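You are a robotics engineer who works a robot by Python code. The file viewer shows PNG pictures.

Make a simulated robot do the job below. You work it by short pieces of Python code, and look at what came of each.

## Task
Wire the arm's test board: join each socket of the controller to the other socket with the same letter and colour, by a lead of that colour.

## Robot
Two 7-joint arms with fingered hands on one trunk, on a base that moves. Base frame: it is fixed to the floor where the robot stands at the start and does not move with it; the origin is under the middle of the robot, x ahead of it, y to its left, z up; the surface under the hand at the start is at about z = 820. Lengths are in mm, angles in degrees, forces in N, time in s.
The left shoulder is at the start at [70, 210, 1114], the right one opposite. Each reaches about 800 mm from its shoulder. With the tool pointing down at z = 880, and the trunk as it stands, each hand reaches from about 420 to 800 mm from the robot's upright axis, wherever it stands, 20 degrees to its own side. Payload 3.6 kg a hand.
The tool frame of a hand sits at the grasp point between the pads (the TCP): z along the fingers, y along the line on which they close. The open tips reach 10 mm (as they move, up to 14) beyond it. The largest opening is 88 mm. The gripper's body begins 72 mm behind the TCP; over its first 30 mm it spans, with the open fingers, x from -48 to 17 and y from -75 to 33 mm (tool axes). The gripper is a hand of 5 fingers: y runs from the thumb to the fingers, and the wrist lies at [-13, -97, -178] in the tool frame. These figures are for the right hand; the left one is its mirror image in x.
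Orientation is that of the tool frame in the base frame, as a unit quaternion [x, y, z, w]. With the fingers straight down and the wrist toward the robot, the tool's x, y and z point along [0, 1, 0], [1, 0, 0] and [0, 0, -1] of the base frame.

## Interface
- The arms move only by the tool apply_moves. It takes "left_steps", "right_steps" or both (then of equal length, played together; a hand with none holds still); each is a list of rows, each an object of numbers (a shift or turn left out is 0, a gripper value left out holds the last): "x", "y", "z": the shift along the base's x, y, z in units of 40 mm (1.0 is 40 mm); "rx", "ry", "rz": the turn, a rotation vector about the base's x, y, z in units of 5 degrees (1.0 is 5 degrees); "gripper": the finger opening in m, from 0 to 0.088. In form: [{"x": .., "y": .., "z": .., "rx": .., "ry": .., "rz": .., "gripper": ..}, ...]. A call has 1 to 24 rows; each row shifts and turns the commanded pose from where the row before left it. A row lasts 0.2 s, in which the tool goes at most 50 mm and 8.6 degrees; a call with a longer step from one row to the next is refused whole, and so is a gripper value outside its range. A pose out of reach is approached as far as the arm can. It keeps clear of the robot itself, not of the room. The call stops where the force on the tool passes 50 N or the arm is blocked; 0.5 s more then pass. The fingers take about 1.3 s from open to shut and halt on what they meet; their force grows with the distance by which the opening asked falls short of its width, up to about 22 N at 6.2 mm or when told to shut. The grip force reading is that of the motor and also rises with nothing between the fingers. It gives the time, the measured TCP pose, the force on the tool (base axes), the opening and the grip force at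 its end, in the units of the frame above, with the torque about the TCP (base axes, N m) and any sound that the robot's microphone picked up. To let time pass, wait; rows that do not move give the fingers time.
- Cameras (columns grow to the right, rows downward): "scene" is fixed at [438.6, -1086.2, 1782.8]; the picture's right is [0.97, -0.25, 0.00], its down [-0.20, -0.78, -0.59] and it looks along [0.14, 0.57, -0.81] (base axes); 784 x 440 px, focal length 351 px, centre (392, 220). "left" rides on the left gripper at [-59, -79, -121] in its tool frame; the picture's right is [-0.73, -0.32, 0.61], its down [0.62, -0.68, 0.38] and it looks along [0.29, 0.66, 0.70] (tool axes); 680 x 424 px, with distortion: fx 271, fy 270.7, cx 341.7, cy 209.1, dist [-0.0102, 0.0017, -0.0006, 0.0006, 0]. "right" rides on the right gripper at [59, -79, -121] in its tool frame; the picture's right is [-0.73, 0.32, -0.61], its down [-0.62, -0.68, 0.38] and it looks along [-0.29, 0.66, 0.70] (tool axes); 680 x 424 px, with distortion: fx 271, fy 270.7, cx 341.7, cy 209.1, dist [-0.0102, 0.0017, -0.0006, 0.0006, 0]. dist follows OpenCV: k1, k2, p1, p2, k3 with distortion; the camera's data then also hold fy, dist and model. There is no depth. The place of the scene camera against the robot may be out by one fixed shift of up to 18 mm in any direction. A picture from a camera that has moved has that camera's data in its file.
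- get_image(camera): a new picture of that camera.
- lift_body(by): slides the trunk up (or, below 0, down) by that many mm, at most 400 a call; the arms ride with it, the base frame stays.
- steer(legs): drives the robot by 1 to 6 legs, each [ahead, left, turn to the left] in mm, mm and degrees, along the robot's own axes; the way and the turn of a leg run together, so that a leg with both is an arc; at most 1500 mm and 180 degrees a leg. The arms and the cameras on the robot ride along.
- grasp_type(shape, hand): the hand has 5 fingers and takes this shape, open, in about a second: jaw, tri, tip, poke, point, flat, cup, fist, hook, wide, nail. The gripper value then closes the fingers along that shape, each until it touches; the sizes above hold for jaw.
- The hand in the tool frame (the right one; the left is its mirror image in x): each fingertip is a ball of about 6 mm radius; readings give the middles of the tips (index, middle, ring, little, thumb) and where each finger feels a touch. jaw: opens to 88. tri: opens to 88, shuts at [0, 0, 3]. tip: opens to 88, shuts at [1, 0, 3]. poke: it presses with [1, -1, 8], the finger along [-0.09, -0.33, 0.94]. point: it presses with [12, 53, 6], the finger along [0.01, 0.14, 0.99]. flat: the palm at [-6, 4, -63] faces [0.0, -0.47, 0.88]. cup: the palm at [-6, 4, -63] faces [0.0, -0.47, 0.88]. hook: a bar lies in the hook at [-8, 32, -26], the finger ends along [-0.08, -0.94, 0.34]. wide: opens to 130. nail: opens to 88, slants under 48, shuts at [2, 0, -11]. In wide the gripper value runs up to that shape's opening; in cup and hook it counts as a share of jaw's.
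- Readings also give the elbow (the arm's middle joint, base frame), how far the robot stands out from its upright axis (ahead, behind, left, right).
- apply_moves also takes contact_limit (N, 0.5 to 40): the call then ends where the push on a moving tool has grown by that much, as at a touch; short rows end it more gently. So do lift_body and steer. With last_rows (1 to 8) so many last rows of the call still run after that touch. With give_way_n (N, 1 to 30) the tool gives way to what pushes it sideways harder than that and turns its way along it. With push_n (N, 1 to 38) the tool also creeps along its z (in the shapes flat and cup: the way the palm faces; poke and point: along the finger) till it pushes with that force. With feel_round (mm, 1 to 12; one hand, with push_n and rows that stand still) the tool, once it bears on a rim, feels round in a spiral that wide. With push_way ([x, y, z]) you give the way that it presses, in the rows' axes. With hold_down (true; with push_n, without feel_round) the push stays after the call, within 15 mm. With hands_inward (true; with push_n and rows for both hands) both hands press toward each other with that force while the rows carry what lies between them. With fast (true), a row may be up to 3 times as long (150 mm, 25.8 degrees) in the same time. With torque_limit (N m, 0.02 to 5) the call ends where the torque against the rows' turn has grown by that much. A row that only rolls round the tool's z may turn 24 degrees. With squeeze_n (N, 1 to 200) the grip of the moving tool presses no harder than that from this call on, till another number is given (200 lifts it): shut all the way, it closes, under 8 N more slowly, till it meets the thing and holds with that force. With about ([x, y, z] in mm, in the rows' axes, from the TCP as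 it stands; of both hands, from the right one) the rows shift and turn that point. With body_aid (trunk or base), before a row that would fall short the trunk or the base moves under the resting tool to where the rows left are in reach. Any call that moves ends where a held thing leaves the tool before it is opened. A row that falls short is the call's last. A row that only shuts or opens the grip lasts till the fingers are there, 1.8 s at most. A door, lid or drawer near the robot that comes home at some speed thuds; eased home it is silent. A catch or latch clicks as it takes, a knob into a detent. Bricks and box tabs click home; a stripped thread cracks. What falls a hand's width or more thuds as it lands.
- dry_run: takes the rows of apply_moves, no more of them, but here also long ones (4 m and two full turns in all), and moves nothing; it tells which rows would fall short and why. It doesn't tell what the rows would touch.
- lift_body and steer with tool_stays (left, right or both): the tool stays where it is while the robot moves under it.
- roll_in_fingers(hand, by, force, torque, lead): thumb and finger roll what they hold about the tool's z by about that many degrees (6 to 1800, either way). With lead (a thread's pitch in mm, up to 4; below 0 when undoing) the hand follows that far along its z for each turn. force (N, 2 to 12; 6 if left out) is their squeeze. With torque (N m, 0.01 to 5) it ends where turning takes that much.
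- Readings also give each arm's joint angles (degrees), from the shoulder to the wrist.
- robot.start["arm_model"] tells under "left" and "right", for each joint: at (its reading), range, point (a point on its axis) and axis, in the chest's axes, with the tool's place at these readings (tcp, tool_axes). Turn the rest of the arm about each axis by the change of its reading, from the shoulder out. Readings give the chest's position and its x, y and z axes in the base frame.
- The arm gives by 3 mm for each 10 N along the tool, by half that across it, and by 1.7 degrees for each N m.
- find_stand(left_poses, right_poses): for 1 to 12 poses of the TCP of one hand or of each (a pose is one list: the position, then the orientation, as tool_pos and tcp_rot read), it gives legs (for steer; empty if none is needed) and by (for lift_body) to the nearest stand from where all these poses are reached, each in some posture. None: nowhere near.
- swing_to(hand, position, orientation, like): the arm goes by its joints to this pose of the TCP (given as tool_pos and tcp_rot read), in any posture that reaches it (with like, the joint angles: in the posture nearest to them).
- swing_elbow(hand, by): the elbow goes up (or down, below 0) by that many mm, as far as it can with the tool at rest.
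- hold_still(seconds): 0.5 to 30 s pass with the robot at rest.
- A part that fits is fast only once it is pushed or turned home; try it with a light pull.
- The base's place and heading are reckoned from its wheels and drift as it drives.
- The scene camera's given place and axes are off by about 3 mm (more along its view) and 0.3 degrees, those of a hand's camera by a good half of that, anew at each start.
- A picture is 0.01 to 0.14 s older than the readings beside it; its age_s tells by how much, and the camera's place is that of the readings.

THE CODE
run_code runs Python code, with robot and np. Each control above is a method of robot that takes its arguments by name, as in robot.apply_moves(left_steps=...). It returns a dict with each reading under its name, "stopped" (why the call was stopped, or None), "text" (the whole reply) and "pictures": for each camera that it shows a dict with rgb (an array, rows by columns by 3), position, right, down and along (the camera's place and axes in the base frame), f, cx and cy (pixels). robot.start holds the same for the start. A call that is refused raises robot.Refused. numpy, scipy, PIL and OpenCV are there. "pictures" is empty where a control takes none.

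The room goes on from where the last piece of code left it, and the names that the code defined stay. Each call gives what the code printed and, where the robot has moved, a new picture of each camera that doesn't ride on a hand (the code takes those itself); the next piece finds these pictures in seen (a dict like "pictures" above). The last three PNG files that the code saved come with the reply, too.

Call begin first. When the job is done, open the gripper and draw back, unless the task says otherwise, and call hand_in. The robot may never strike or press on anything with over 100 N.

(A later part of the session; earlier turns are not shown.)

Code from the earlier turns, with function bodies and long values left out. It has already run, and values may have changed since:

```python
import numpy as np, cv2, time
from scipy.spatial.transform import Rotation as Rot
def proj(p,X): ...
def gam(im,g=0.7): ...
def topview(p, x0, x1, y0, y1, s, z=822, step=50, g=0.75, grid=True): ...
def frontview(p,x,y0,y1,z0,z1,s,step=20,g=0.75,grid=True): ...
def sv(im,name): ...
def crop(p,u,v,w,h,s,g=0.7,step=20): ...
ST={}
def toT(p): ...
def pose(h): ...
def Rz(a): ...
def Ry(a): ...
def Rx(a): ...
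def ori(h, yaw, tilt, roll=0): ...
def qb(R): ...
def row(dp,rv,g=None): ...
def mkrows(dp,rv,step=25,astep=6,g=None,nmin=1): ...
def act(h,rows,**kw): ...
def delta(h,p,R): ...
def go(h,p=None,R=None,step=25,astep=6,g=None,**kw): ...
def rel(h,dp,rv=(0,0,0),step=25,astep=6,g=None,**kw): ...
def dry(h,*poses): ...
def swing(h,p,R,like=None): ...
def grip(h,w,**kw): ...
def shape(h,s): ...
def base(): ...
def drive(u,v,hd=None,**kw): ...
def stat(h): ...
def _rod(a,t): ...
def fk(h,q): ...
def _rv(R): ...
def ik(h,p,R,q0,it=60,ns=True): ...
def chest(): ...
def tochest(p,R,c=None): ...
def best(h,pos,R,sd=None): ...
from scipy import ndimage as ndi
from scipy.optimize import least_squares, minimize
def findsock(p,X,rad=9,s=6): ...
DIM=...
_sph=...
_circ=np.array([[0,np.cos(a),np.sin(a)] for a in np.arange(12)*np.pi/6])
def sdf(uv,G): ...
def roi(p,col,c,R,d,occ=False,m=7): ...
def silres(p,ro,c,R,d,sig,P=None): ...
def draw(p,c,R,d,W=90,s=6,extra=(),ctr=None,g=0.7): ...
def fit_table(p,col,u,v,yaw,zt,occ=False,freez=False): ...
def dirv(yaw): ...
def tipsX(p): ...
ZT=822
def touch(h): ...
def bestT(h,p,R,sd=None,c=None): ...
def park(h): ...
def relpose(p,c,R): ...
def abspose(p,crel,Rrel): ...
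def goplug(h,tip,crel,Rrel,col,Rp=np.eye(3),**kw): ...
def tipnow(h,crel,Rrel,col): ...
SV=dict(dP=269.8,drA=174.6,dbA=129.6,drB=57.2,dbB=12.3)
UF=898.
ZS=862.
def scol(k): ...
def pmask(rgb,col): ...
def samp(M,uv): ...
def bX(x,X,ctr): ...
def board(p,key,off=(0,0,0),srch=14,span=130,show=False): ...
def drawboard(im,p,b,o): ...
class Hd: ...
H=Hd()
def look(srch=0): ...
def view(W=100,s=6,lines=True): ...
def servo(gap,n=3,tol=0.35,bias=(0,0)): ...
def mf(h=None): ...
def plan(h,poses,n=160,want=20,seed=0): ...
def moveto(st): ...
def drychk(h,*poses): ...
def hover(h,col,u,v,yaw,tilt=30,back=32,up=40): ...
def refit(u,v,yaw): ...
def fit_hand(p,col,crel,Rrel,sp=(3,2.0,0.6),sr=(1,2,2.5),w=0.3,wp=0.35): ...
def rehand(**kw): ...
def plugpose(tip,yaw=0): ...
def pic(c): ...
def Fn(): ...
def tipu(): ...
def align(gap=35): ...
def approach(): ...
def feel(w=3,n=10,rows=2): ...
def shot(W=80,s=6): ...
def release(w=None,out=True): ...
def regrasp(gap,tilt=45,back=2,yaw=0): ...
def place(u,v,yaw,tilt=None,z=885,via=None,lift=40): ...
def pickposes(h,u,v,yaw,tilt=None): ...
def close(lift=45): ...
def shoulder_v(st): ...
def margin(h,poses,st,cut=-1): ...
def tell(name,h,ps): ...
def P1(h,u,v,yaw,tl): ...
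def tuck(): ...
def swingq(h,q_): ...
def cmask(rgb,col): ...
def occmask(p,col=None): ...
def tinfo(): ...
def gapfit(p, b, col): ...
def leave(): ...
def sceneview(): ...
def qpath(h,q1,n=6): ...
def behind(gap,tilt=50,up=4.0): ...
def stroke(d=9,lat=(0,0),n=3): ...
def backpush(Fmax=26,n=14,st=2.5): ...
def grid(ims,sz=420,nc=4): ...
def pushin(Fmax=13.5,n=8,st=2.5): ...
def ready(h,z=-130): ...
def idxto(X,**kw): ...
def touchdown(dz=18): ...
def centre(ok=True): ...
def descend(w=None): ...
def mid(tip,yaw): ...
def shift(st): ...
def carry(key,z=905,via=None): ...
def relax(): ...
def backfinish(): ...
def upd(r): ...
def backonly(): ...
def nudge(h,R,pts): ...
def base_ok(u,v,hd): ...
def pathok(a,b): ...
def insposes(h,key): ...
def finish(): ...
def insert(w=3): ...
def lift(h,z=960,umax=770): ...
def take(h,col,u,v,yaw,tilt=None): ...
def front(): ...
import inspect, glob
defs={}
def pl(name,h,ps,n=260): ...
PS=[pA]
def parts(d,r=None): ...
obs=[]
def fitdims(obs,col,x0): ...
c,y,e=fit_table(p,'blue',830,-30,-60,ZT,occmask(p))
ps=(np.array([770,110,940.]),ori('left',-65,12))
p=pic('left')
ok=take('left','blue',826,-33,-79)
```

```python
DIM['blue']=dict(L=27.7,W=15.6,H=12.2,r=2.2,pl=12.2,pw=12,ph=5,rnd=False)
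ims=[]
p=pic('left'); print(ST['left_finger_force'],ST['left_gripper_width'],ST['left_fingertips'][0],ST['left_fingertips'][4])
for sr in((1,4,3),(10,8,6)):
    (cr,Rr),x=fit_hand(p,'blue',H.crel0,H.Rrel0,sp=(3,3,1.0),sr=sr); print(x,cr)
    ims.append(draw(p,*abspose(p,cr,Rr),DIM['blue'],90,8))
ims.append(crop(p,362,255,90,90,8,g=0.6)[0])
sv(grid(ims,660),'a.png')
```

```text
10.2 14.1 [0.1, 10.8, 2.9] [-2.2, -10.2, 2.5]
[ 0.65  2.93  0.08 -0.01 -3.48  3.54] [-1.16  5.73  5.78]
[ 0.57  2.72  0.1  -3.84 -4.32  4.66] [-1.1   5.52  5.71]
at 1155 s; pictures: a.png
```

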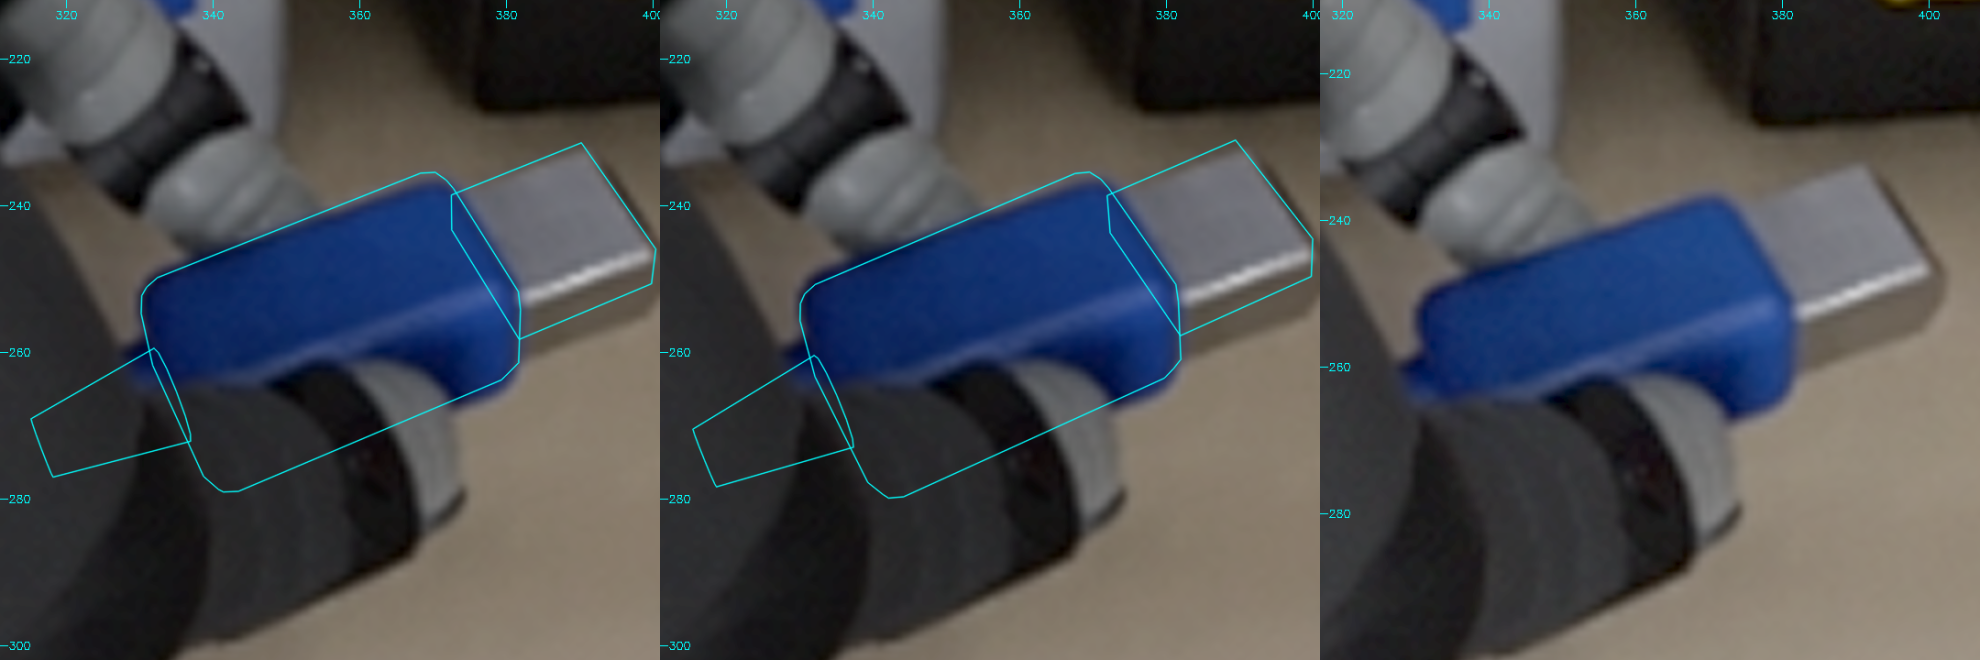

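```python
code='''
def fit_hand(p,col,crel,Rrel,sp=(3,2.0,0.6),sr=(1,2,2.5),w=0.3,wp=0.35):
    d=DIM[col]; P=parts(d); c0,R0=abspose(p,crel,Rrel); occ=occmask(p); x=np.zeros(6)
    PT_=P[3] if d['rnd'] else np.array([[d['L']/2+a*d['pl'],b*d['pw']/2,d['ph']/2-e] for a in(0,1) for b in(1,-1) for e in(0,0.5)])
    un=lambda x:(c0+R0@x[:3],R0@Rot.from_rotvec(np.radians(x[3:])).as_matrix())
    a=p['rgb'].astype(float)+3; t=(a[...,0]-a[...,2])/a.sum(2)
    for sig,m in((1.2,9),(0.6,5),(0.5,4)):
        c,R=un(x); ro=roi(p,col,c,R,d,occ,m)
        uva=proj(p,P[3]@R.T+c); uvp=proj(p,PT_@R.T+c); uvb=proj(p,P[0]@R.T+c)
        lo=np.floor(uva.min(0)-9).astype(int); hi=np.ceil(uva.max(0)+9).astype(int)
        I,J=np.meshgrid(np.arange(lo[0],hi[0]),np.arange(lo[1],hi[1])); G=np.c_[I.ravel(),J.ravel()]
        sa=sdf(uva,G.astype(float)); sp_=sdf(uvp,G.astype(float)); sb=sdf(uvb,G.astype(float)); tt=t[G[:,1],G[:,0]]
        tb=np.median(tt[(sa>3)&(sb>4)]); k=(sp_<m)&(sb>2.5)&(tt<tb+0.04)&(tt>-0.08)
        Gp=G[k].astype(float); Mp=np.clip((tb*0.85-tt[k])/(tb*0.5 if d['rnd'] else tb*0.85+0.01),0,1); w2=wp if tb>0.035 and m<9 else 0
        def f(x):
            c,R=un(x); pr=1/(1+np.exp(np.clip(sdf(proj(p,PT_@R.T+c),Gp)/sig,-30,30)))
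            return np.r_[silres(p,ro,c,R,d,sig,P)*w,(pr-Mp)*w2,x/np.r_[sp,sr]]
        s=least_squares(f,x,max_nfev=25); x=s.x
    H.cost=s.cost
    return relpose(p,*un(x)),x
'''
exec(code); open('lib27.py','w').write(code)
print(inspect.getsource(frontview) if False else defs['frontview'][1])
for q in PS:
    for k in('dbA','dbB'):
        bb=board(q,k,H.off,4); S=bb['S']
        ys=np.linspace(-12,12,97); zs=np.linspace(-10,10,81); g=q['rgb'].astype(float).mean(2)
        X=bX(bb['x'],np.array([[UF,SV[k]+y,ZS+z] for z in zs for y in ys]),bb['ctr']); V=samp(g,proj(q,X)).reshape(81,97)
        dk=V<(V[38:43,46:51].mean()+np.percentile(V,80))/2*0.75
        lab,n_=ndi.label(dk); mk_=lab==lab[40,48]; J,I=np.nonzero(mk_)
        print(k,'y',ys[I].mean().round(2),'z',zs[J].mean().round(2),'w %.1f h %.1f'%(mk_[38:43].sum(1).mean()*0.25,mk_[:,44:53].sum(0).mean()*0.25))
ims=[]
for ph in(7,8):
  DIM['blue']['ph']=ph
  for sr in((1,4,3),(10,8,6)):
    (cr,Rr),x=fit_hand(p,'blue',H.crel0,H.Rrel0,sp=(3,3,1.0),sr=sr); print(ph,x,cr,H.cost)
    ims.append(draw(p,*abspose(p,cr,Rr),DIM['blue'],90,8))
sv(grid(ims,500),'a.png')
```

```text
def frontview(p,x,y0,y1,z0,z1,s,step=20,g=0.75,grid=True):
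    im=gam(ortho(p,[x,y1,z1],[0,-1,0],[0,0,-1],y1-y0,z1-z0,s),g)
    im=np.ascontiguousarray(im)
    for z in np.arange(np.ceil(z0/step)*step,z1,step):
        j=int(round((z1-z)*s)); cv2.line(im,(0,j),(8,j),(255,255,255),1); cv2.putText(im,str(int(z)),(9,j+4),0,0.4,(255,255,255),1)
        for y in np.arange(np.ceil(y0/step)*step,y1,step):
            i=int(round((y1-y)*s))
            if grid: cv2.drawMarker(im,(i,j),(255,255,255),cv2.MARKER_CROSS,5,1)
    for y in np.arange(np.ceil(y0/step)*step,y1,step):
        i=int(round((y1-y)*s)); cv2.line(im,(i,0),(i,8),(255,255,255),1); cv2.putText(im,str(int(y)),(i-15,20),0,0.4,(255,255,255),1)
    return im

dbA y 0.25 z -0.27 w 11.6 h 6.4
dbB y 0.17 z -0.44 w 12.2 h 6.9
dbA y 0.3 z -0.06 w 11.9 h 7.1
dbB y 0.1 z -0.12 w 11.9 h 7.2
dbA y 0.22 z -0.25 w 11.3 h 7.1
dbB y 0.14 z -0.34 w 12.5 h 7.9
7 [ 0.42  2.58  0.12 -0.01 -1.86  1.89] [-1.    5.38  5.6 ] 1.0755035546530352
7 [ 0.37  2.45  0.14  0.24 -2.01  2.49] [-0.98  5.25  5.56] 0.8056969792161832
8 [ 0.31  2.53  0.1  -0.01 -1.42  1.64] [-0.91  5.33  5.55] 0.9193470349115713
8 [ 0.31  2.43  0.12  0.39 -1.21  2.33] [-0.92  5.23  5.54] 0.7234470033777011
at 1155 s; pictures: a.png
```

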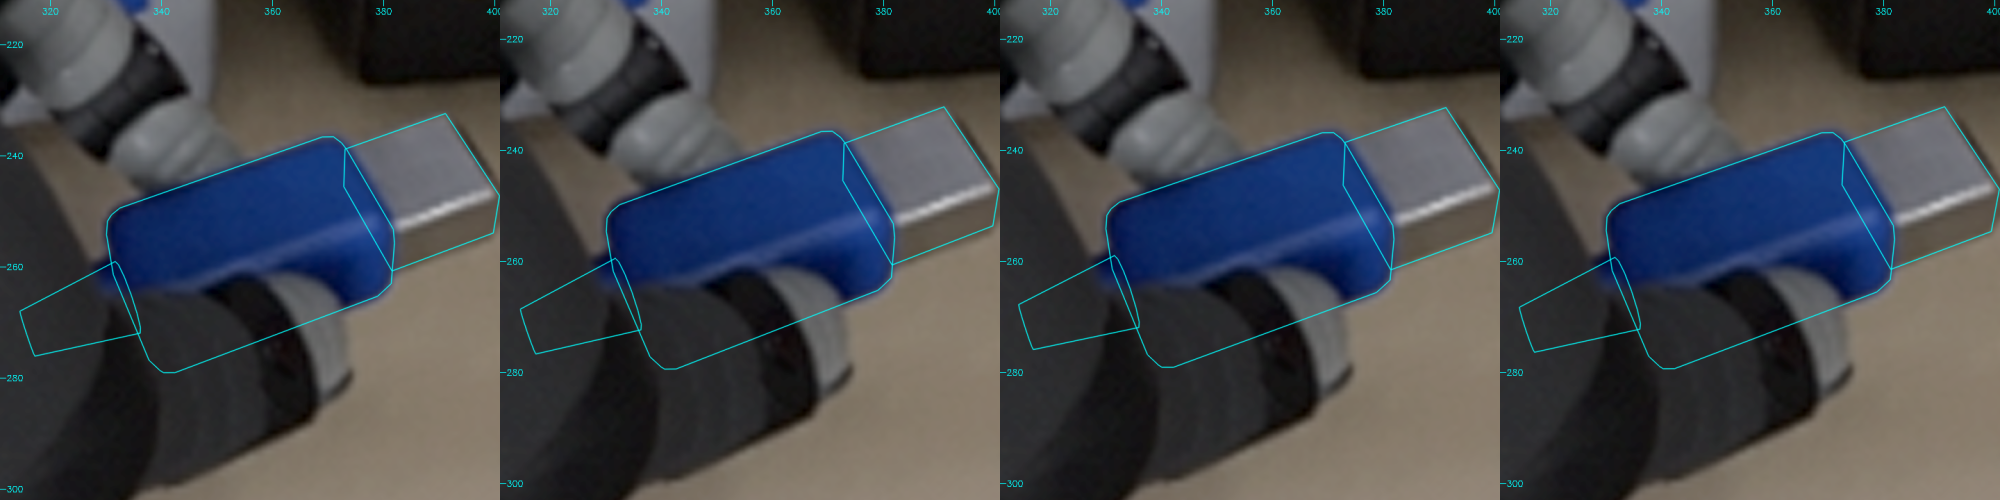

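```python
H.crel,H.Rrel=cr,Rr
open('lib27.py','a').write("\nDIM['blue']=%r\n"%DIM['blue'])
ok=carry('dbA',z=885,via=[((835,20,890),-35)]); print(ok)
if ok: front()
sv(sceneview(),'c.png')
```

```text
left p [816.48 100.33 874.9 ] yaw -2.5 tilt 36.6 F [ 0.49 -0.99 -0.9 ] w 13.7 ff 9.9 q [49.8, 69.8, -73.4, 79.7, 23.7, -52.5, 142.0] elb [ 426.42   30.92 1132.  ]
  look: tip-socket [-45.19  -3.04  11.  ] ang [-0.23 -0.27  1.04] S [893.26 107.11 860.8 ] n 103 rms 0.13
True
  in-hand change [ 0.25 -0.75  0.    0.97 -1.6  -1.98] w 13.7
  look: tip-socket [-44.95  -4.75  11.69] ang [ 0.72 -1.87 -0.94] S [893.26 107.06 860.73] n 103 rms 0.13
at 1165 s; pictures: scene, b.png, c.png
```

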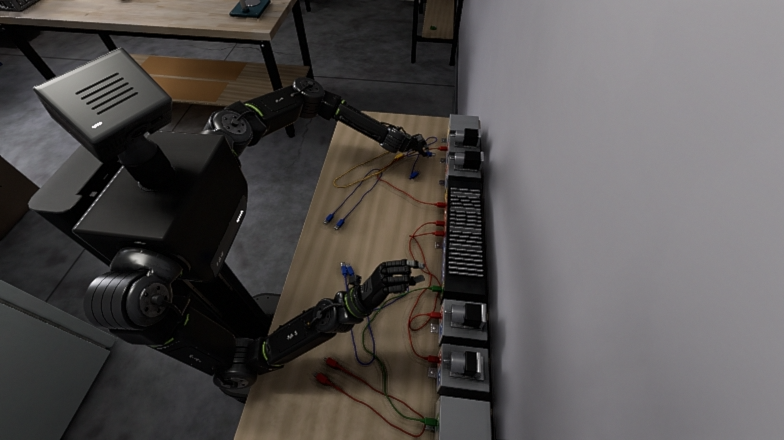

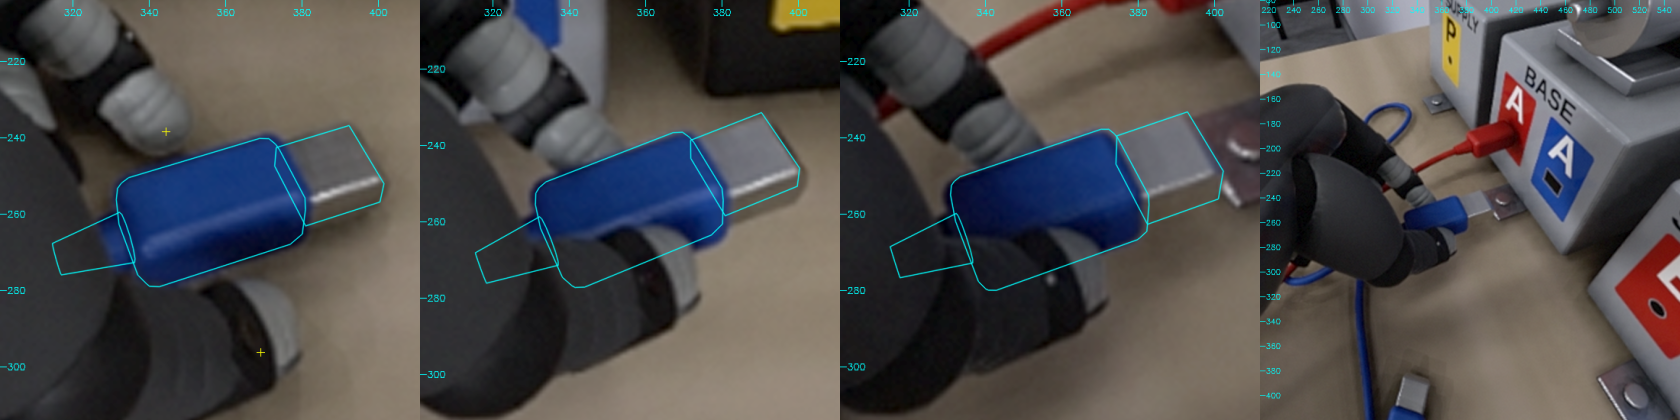

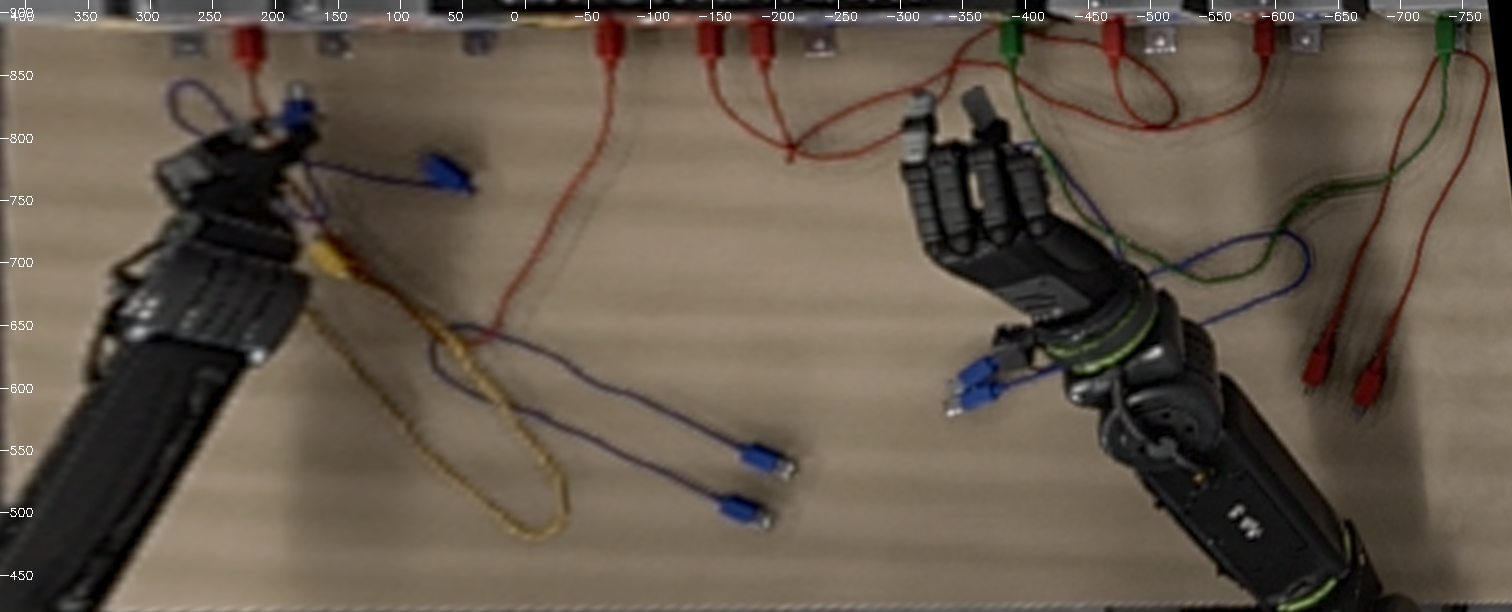

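```python
H.ims=[]
align(30)
if np.abs(H.aerr[1:]).max()>3: align(30)
H.ims.append(H.im3)
approach(); H.ims.append(shot()); sv(grid(H.ims,600),'a.png')
```

```text
in-hand change [ 0.45  0.07  0.06  0.53 -3.23 -0.46] w 12.6
  look: tip-socket [-28.31  -0.13   2.88] ang [ 0.47 -3.71  1.13] S [892.9  106.41 860.93] n 91 rms 0.12
  in-hand change [ 0.01 -0.09  0.04  0.49 -1.26  0.38] w 12.6
  look: tip-socket [-29.48  -2.9    0.14] ang [ 0.06 -1.65  1.47] S [892.59 107.28 860.19] n 99 rms 0.12
  approach: S [array([892.59, 107.28, 860.19]), array([892.84, 106.95, 861.53])] to go [14.54 -0.87  0.07]
  touch True tip-S [ 2.88 -0.25 -1.47] F [-1.36  1.64  1.26] ff 16.8 None
at 1173 s; pictures: scene, a.png
```

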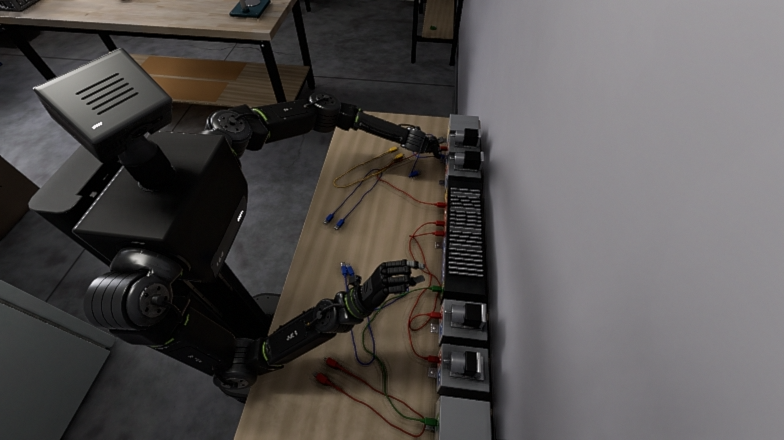

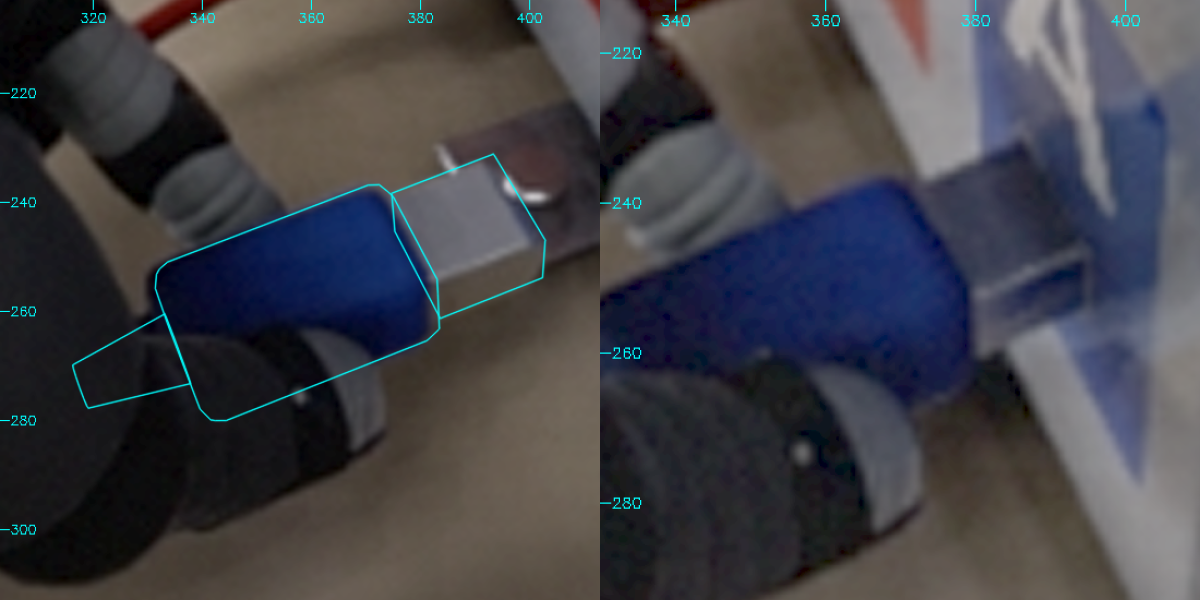

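```python
H.ims=[shot()]; r=feel(3,9); H.ims.append(shot()); print(ST['left_gripper_width']); sv(grid(H.ims,600),'a.png')
```

```text
feel: 3.3s stopped in row 2 (left hand): it sank and bears again, or is held from two sides; the commanded pose is now the measured one went [array([ 4.71, -0.52, -0.1 ])] tip-S [8.67 0.72 0.64] F [-6.64  0.32  1.46] ff 22.2 None
11.2
at 1176 s; pictures: scene, a.png
```

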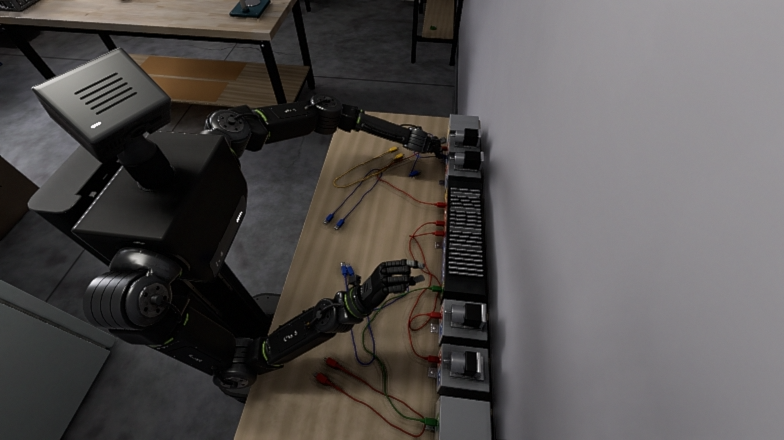

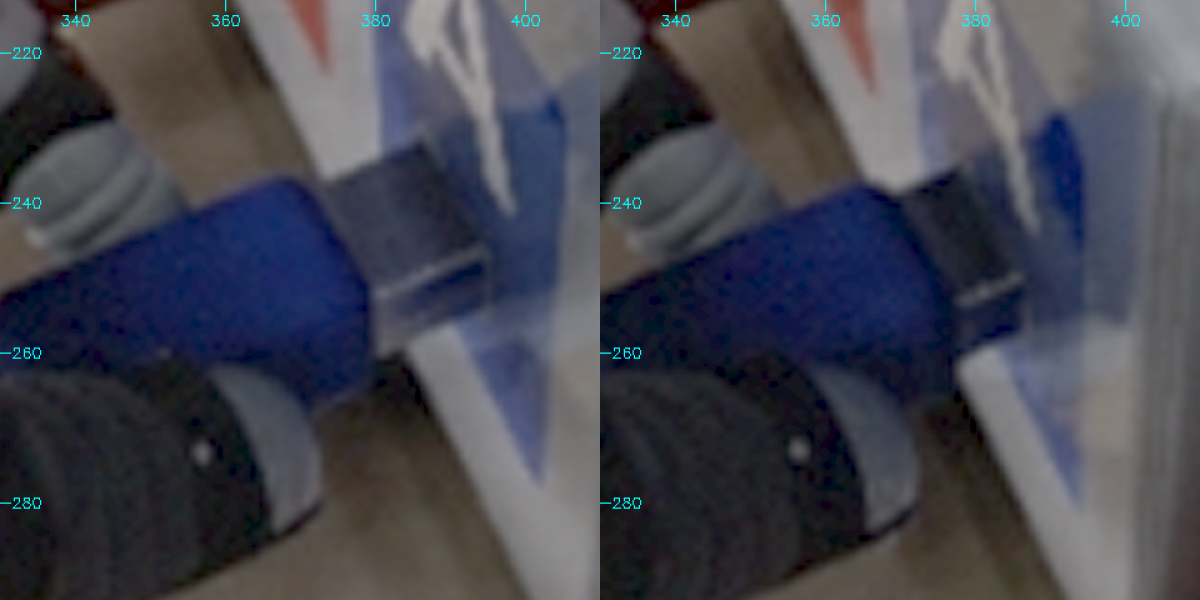

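```python
H.ims=[]; finish(); sv(grid(H.ims),'a.png')
```

```text
[8.6 0.9 0.5] F [-6.  -0.5 -0.6] skew 1.7  
    [10.4  0.8  0.7] F [-10.5  -0.1   0.5] skew 1.4  
    [10.1  0.6  0.4] F [-12.4  -0.6   1.6] skew 2.2  
    [14.8 -0.7 -1. ] F [-11.3   1.3   1.2] skew 0.6  snap
    [16.4  1.3 -0.2] F [-16.5  -0.4   1. ] skew 1.9  
  eased F [-0.74  0.05 -1.04] tip-S [11.79 -0.16 -0.44]
  RESULT dbA snap snap gap 0.0
at 1187 s; pictures: scene, a.png
```

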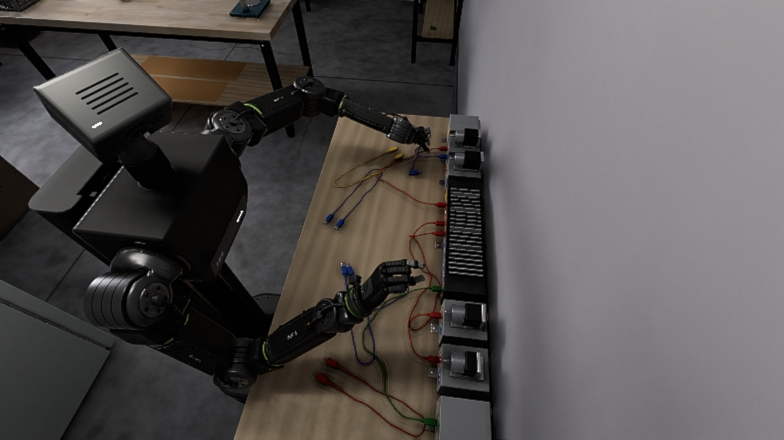

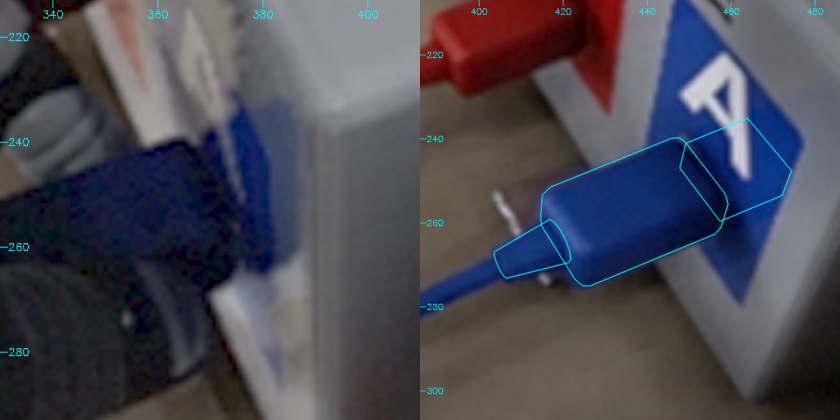

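```python
lift('left',930)
ps=(np.array([740,110,940.]),ori('left',-45,15))
if drychk('left',ps): go('left',*ps)
p=pic('left'); sv(gam(p['rgb'],0.8),'a.png'); sv(topview(p,620,900,-120,250,3.5,z=828),'b.png'); sv(sceneview(),'c.png')
print(fit_table(p,'blue',776,32,55,ZT,occmask(p)))
```

```text
(array([775.26,  46.  , 828.1 ]), np.float64(26.620773205482717), np.float64(0.2685628379720063))
at 1190 s; pictures: scene, a.png, b.png, c.png
```

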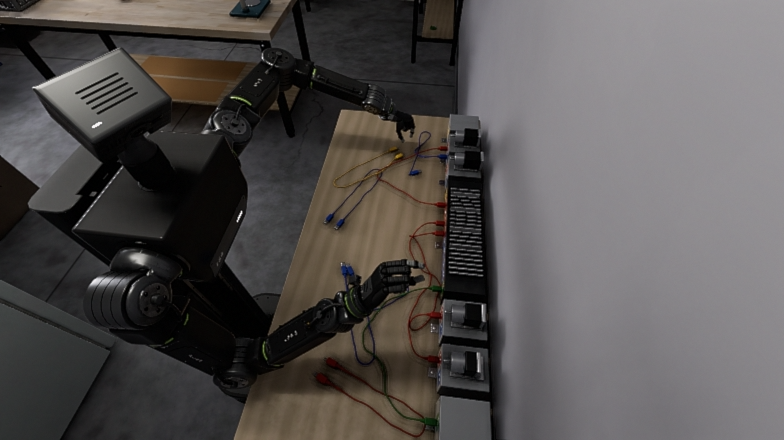

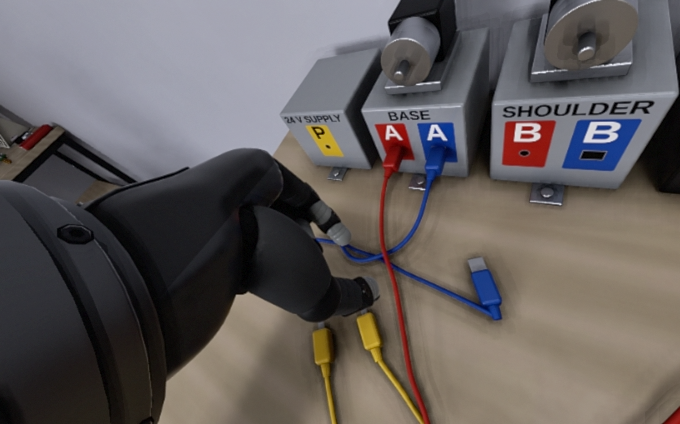

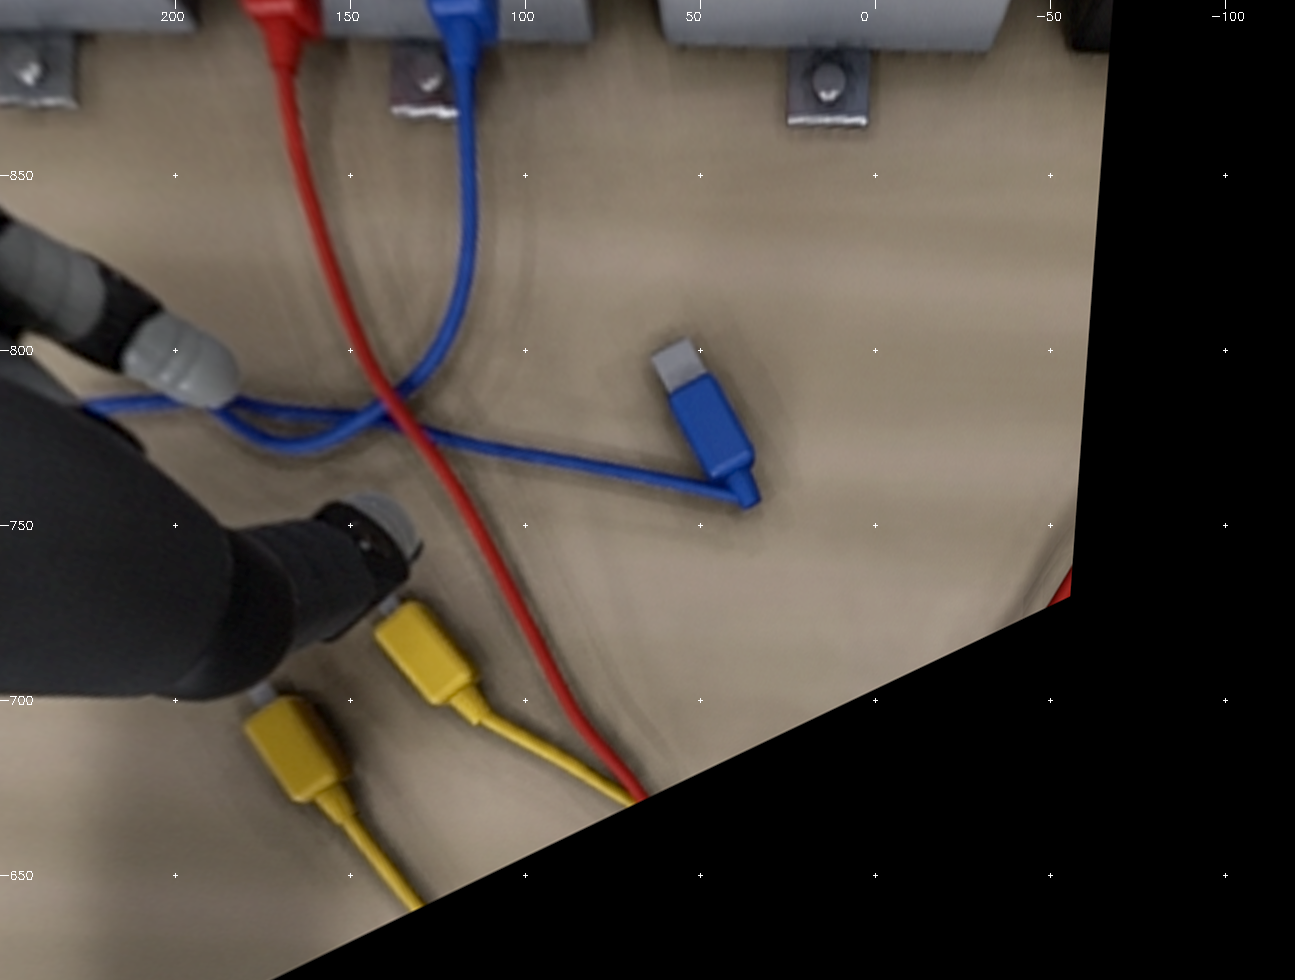

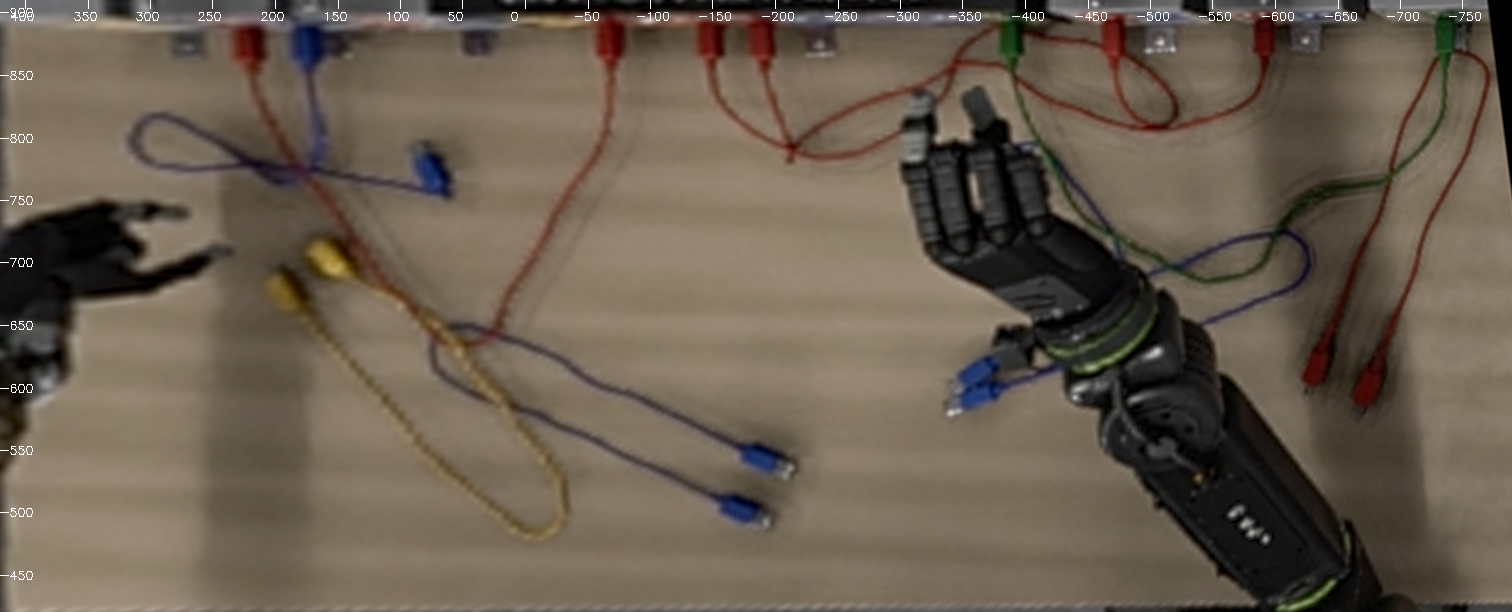

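```python
c,y,e=fit_table(p,'blue',778,47,25,ZT,occmask(p)); print(c,y,e, H.off)
s1=pl('pick','left',pickposes('left',c[0],c[1],y),400)
s1b=pl('pick15','left',pickposes('left',c[0],c[1],15),400)
s1c=pl('pick t30','left',pickposes('left',c[0],c[1],y,30),400)
s2=pl('cbA','left',insposes('left','cbA'),400)
s3=pl('both','left',pickposes('left',c[0],c[1],y)+insposes('left','cbA'),400)
```

```text
[775.1   45.92 828.1 ] 26.6023053025421 0.269584112434018 [ -5.41 -22.32  -1.81]
pick left [ 234. -444.  -39.] m 18 True
pick15 left [ 151. -464.  -49.] m 25 True
pick t30 left [ 176. -567.  -18.] m 15 True
cbA left [ 136. -690.  -12.] m 11 True
both left [ 242. -450.   -2.] m -1 False
at 1190 s; pictures: none, as the robot has not moved
```

```python
PS=[p]
ps=(np.array([735,75,885.]),ori('left',-25,25))
if drychk('left',ps): go('left',*ps)
PS.append(pic('left'))
ims=[]
d0=DIM['blue']; DIM['blueS']=dict(d0,W=d0['H'],H=d0['W'],pw=8,ph=12)
for q in PS:
    uv=proj(q,np.array([778,47,828.])); ims.append(crop(q,uv[0],uv[1],90,90,6,g=0.6)[0])
    for d_ in(d0,DIM['blueS']):
        DIM['blue']=d_; c,y,e=fit_table(q,'blue',778,47,25,ZT,occmask(q)); print(c,y,e); ims.append(draw(q,c,Rz(y),d_,90,6))
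DIM['blue']=d0
sv(grid(ims,480),'a.png')
```

```text
[775.1   45.92 828.1 ] 26.6023053025421 0.269584112434018
[775.54  46.24 829.8 ] 27.6282121852047 0.283576321297473
[775.17  44.6  828.1 ] 27.320371109744638 0.2739313396215197
[775.39  44.48 829.8 ] 25.972399193082065 0.3104822704979563
at 1192 s; pictures: scene, a.png
```

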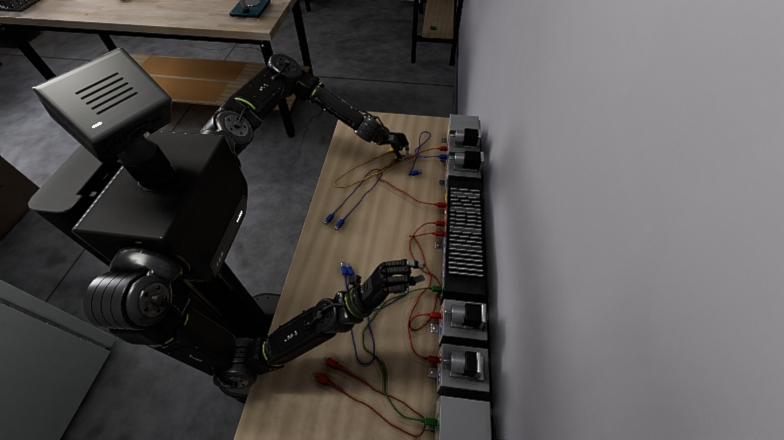

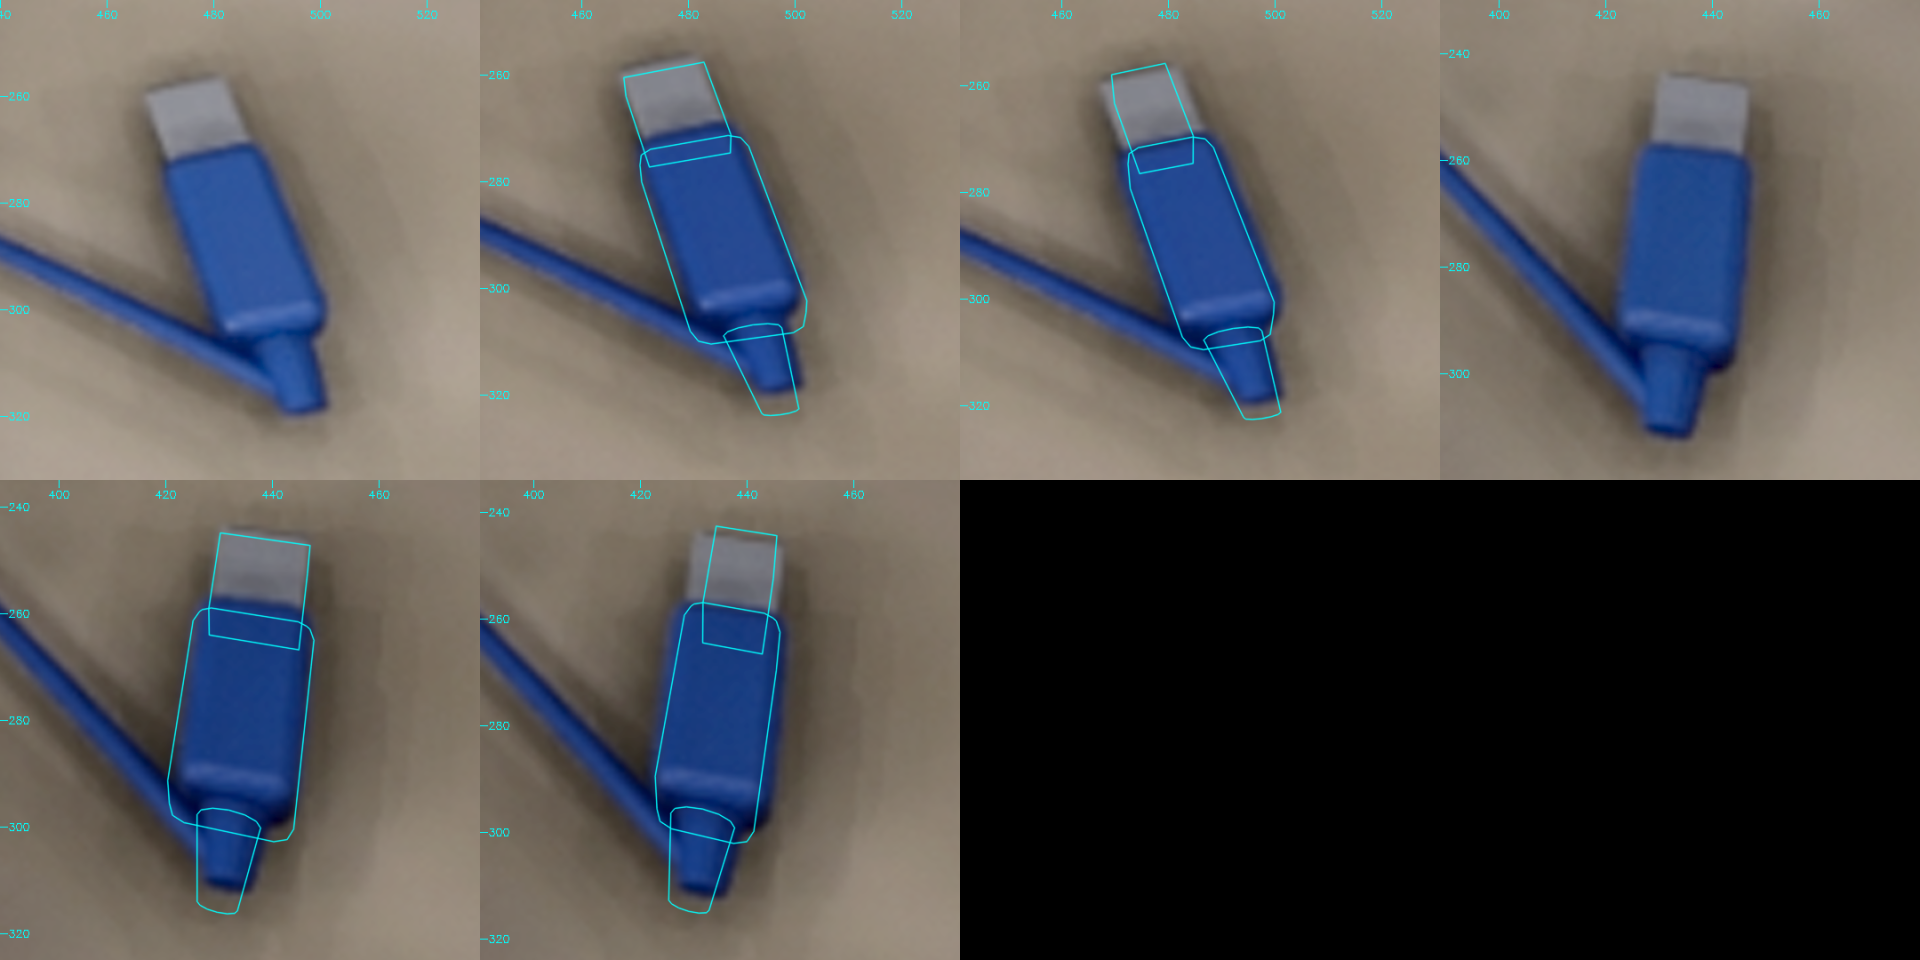

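```python
code='''
def parts(d,r=None):
    r=r or d.get('r',1.8)
    body=np.concatenate([(np.array([d['L']/2-r,d['W']/2-r,d['H']/2-r])+r*_sph)*[a,b,c] for a in(1,-1) for b in(1,-1) for c in(1,-1)])
    cone=np.r_[_circ*3.9+[-d['L']/2,0,0],_circ*2.5+[-d['L']/2-10.3,0,0]]
    cab=cone if d.get('nocab') else np.r_[_circ*1.9+[-d['L']/2-10,0,0],_circ*1.9+[-d['L']/2-20,0,0]]
    sec=_circ*d['pw']/2 if d['rnd'] else np.array([[0,a*d['pw']/2,b*d['ph']/2] for a in(1,-1) for b in(1,-1)])
    pin=np.r_[sec+[d['L']/2,0,0],sec+[d['L']/2+d['pl'],0,0]]
    return body,cone,cab,pin
'''
exec(code); open('lib28.py','w').write(code)
DIM['blue']['nocab']=True
obs2=[(q,)+fit_table(q,'blue',778,47,25,ZT,occmask(q))[:2] for q in PS]
x,dB=fitdims(obs[2:]+obs2,'blue',[27.5,14.8,12.8,2.2])
ims=[draw(q,np.r_[x[4+3*i:6+3*i],ZT-0.5+x[2]/2],Rz(x[6+3*i]),dB,80,6) for i,(q,c,y) in enumerate(obs[2:]+obs2)]
sv(grid(ims,480),'a.png')
```

```text
[27.54 14.6  12.38  2.78] 0.15645647076747618
[[847.96  83.86 -78.17]
 [804.3   75.62 -78.95]
 [846.95  86.23 -78.46]
 [803.22  78.22 -78.68]
 [776.71  46.49  27.09]
 [776.95  45.42  27.59]]
at 1192 s; pictures: a.png
```

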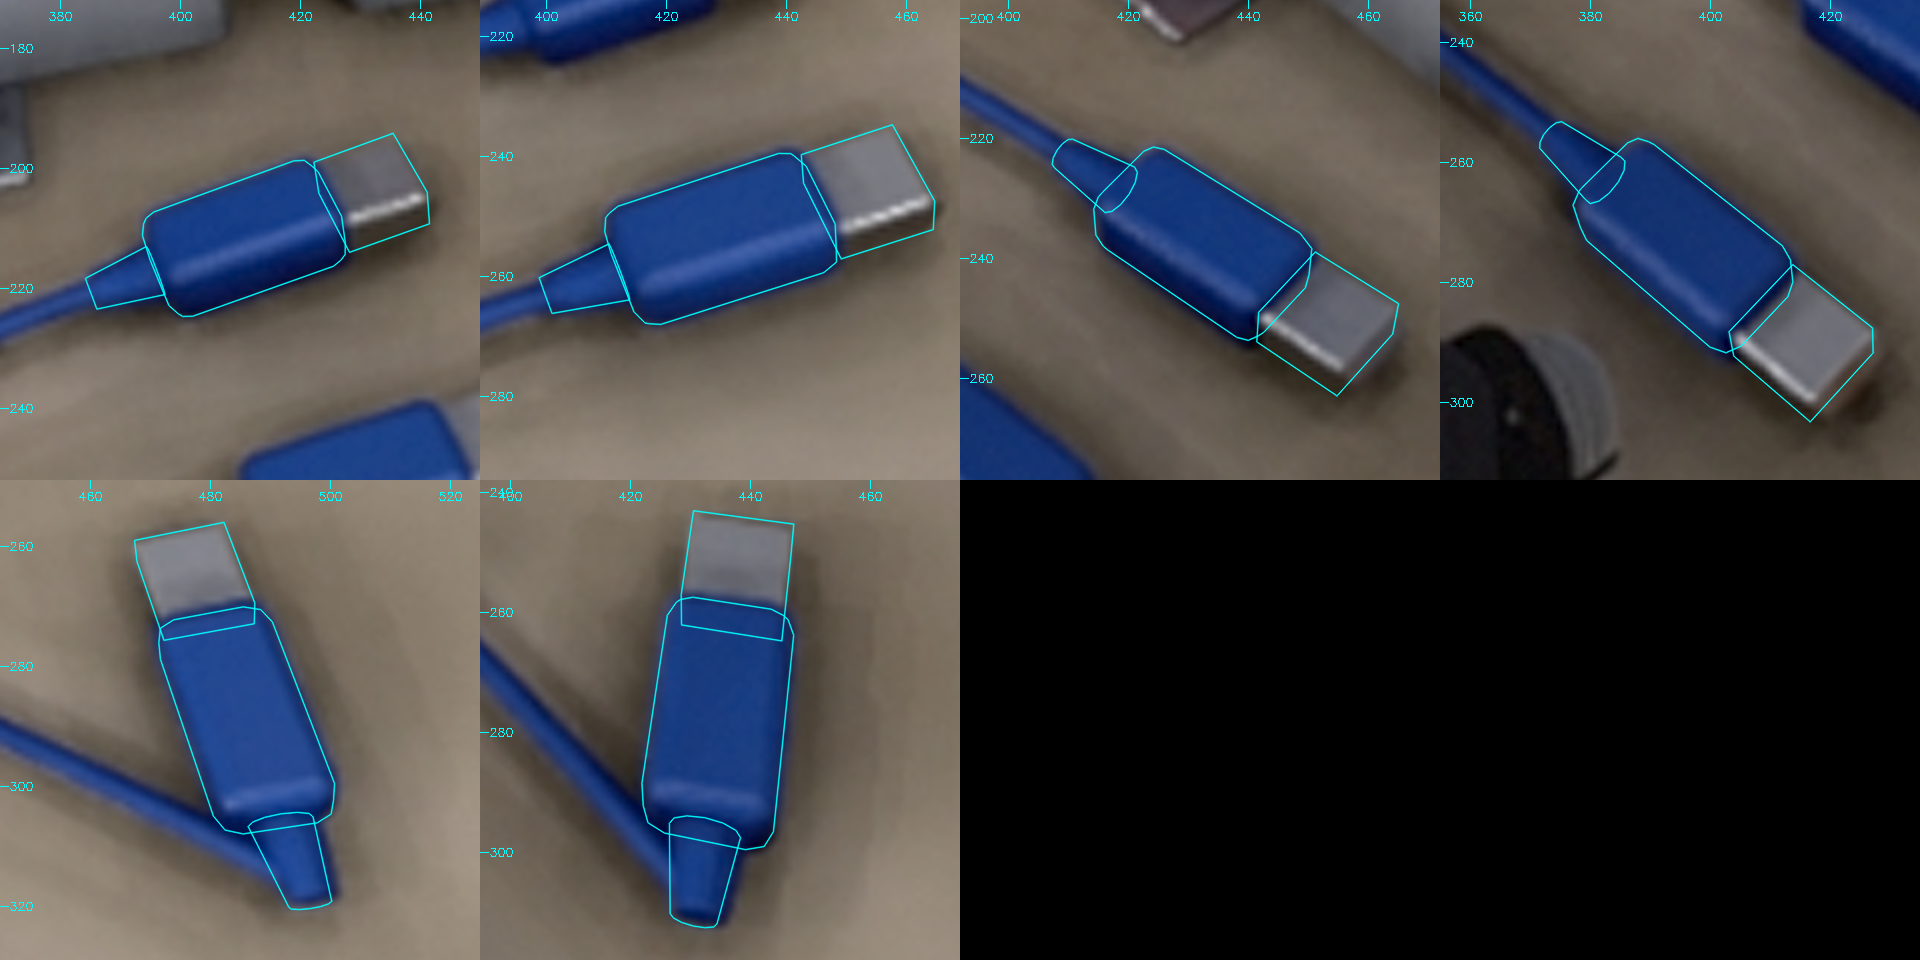

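```python
DIM['blue'].update(L=27.7,W=14.9,H=12.8,r=2.4,pl=12.2)
H.emax=0.3
exec(defs['touchdown'][1].replace('e<0.2','e<H.emax'))
def insp(h,key,tl):
    R=ori(h,0,tl); o=np.r_[H.off[:2],0]; return [(o+[825,SV[key],880.],R),(o+[885,SV[key],862.],R)]
for tl in(30,34):
    s1=pl('pick %d'%tl,'left',pickposes('left',777,46,27,tl),300); s2=pl('cbA %d'%tl,'left',insp('left','cbA',tl),300)
```

```text
pick 30 left [ 118. -493.  -30.] m 10 True
cbA 30 left [ 125. -643.  -16.] m 6 True
pick 34 left [ 220. -601.   -7.] m 14 True
cbA 34 left [ 173. -681.  -11.] m 6 True
at 1192 s; pictures: none, as the robot has not moved
```

```python
for st in[(220,-601,-7),(200,-600,-12),(180,-570,-18),(220,-560,-15),(230,-620,-5),(234,-520,-25)]:
    st=np.array(st,float); print(st,base_ok(*st),'pick %.0f'%margin('left',pickposes('left',777,46,27),st)[0],'mid %.0f'%margin('left',P1('left',790,-100,0,38),st)[0],'ins %.0f'%margin('left',insposes('left','cbA'),st)[0])
for st in[(136,-690,-12),(171,-682,-4),(150,-690,-8),(120,-670,-16)]:
    st=np.array(st,float); print(st,base_ok(*st),'mid %.0f'%margin('left',P1('left',790,-100,0,38),st)[0],'ins %.0f'%margin('left',insposes('left','cbA'),st)[0],shoulder_v(st))
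```

```text
[ 220. -601.   -7.] True pick 13 mid 18 ins -1
[ 200. -600.  -12.] True pick 11 mid 14 ins -1
[ 180. -570.  -18.] True pick 4 mid 7 ins -1
[ 220. -560.  -15.] True pick -1 mid 4 ins -1
[ 230. -620.   -5.] False pick 16 mid 20 ins -1
[ 234. -520.  -25.] True pick -1 mid -1 ins -1
[ 136. -690.  -12.] True mid 17 ins 11 -909.5489911297068
[ 171. -682.   -4.] True mid 28 ins 6 -896.2318907691637
[ 150. -690.   -8.] True mid 19 ins 9 -907.4200653010142
[ 120. -670.  -16.] True mid -1 ins -1 -890.6082963426029
at 1192 s; pictures: none, as the robot has not moved
```

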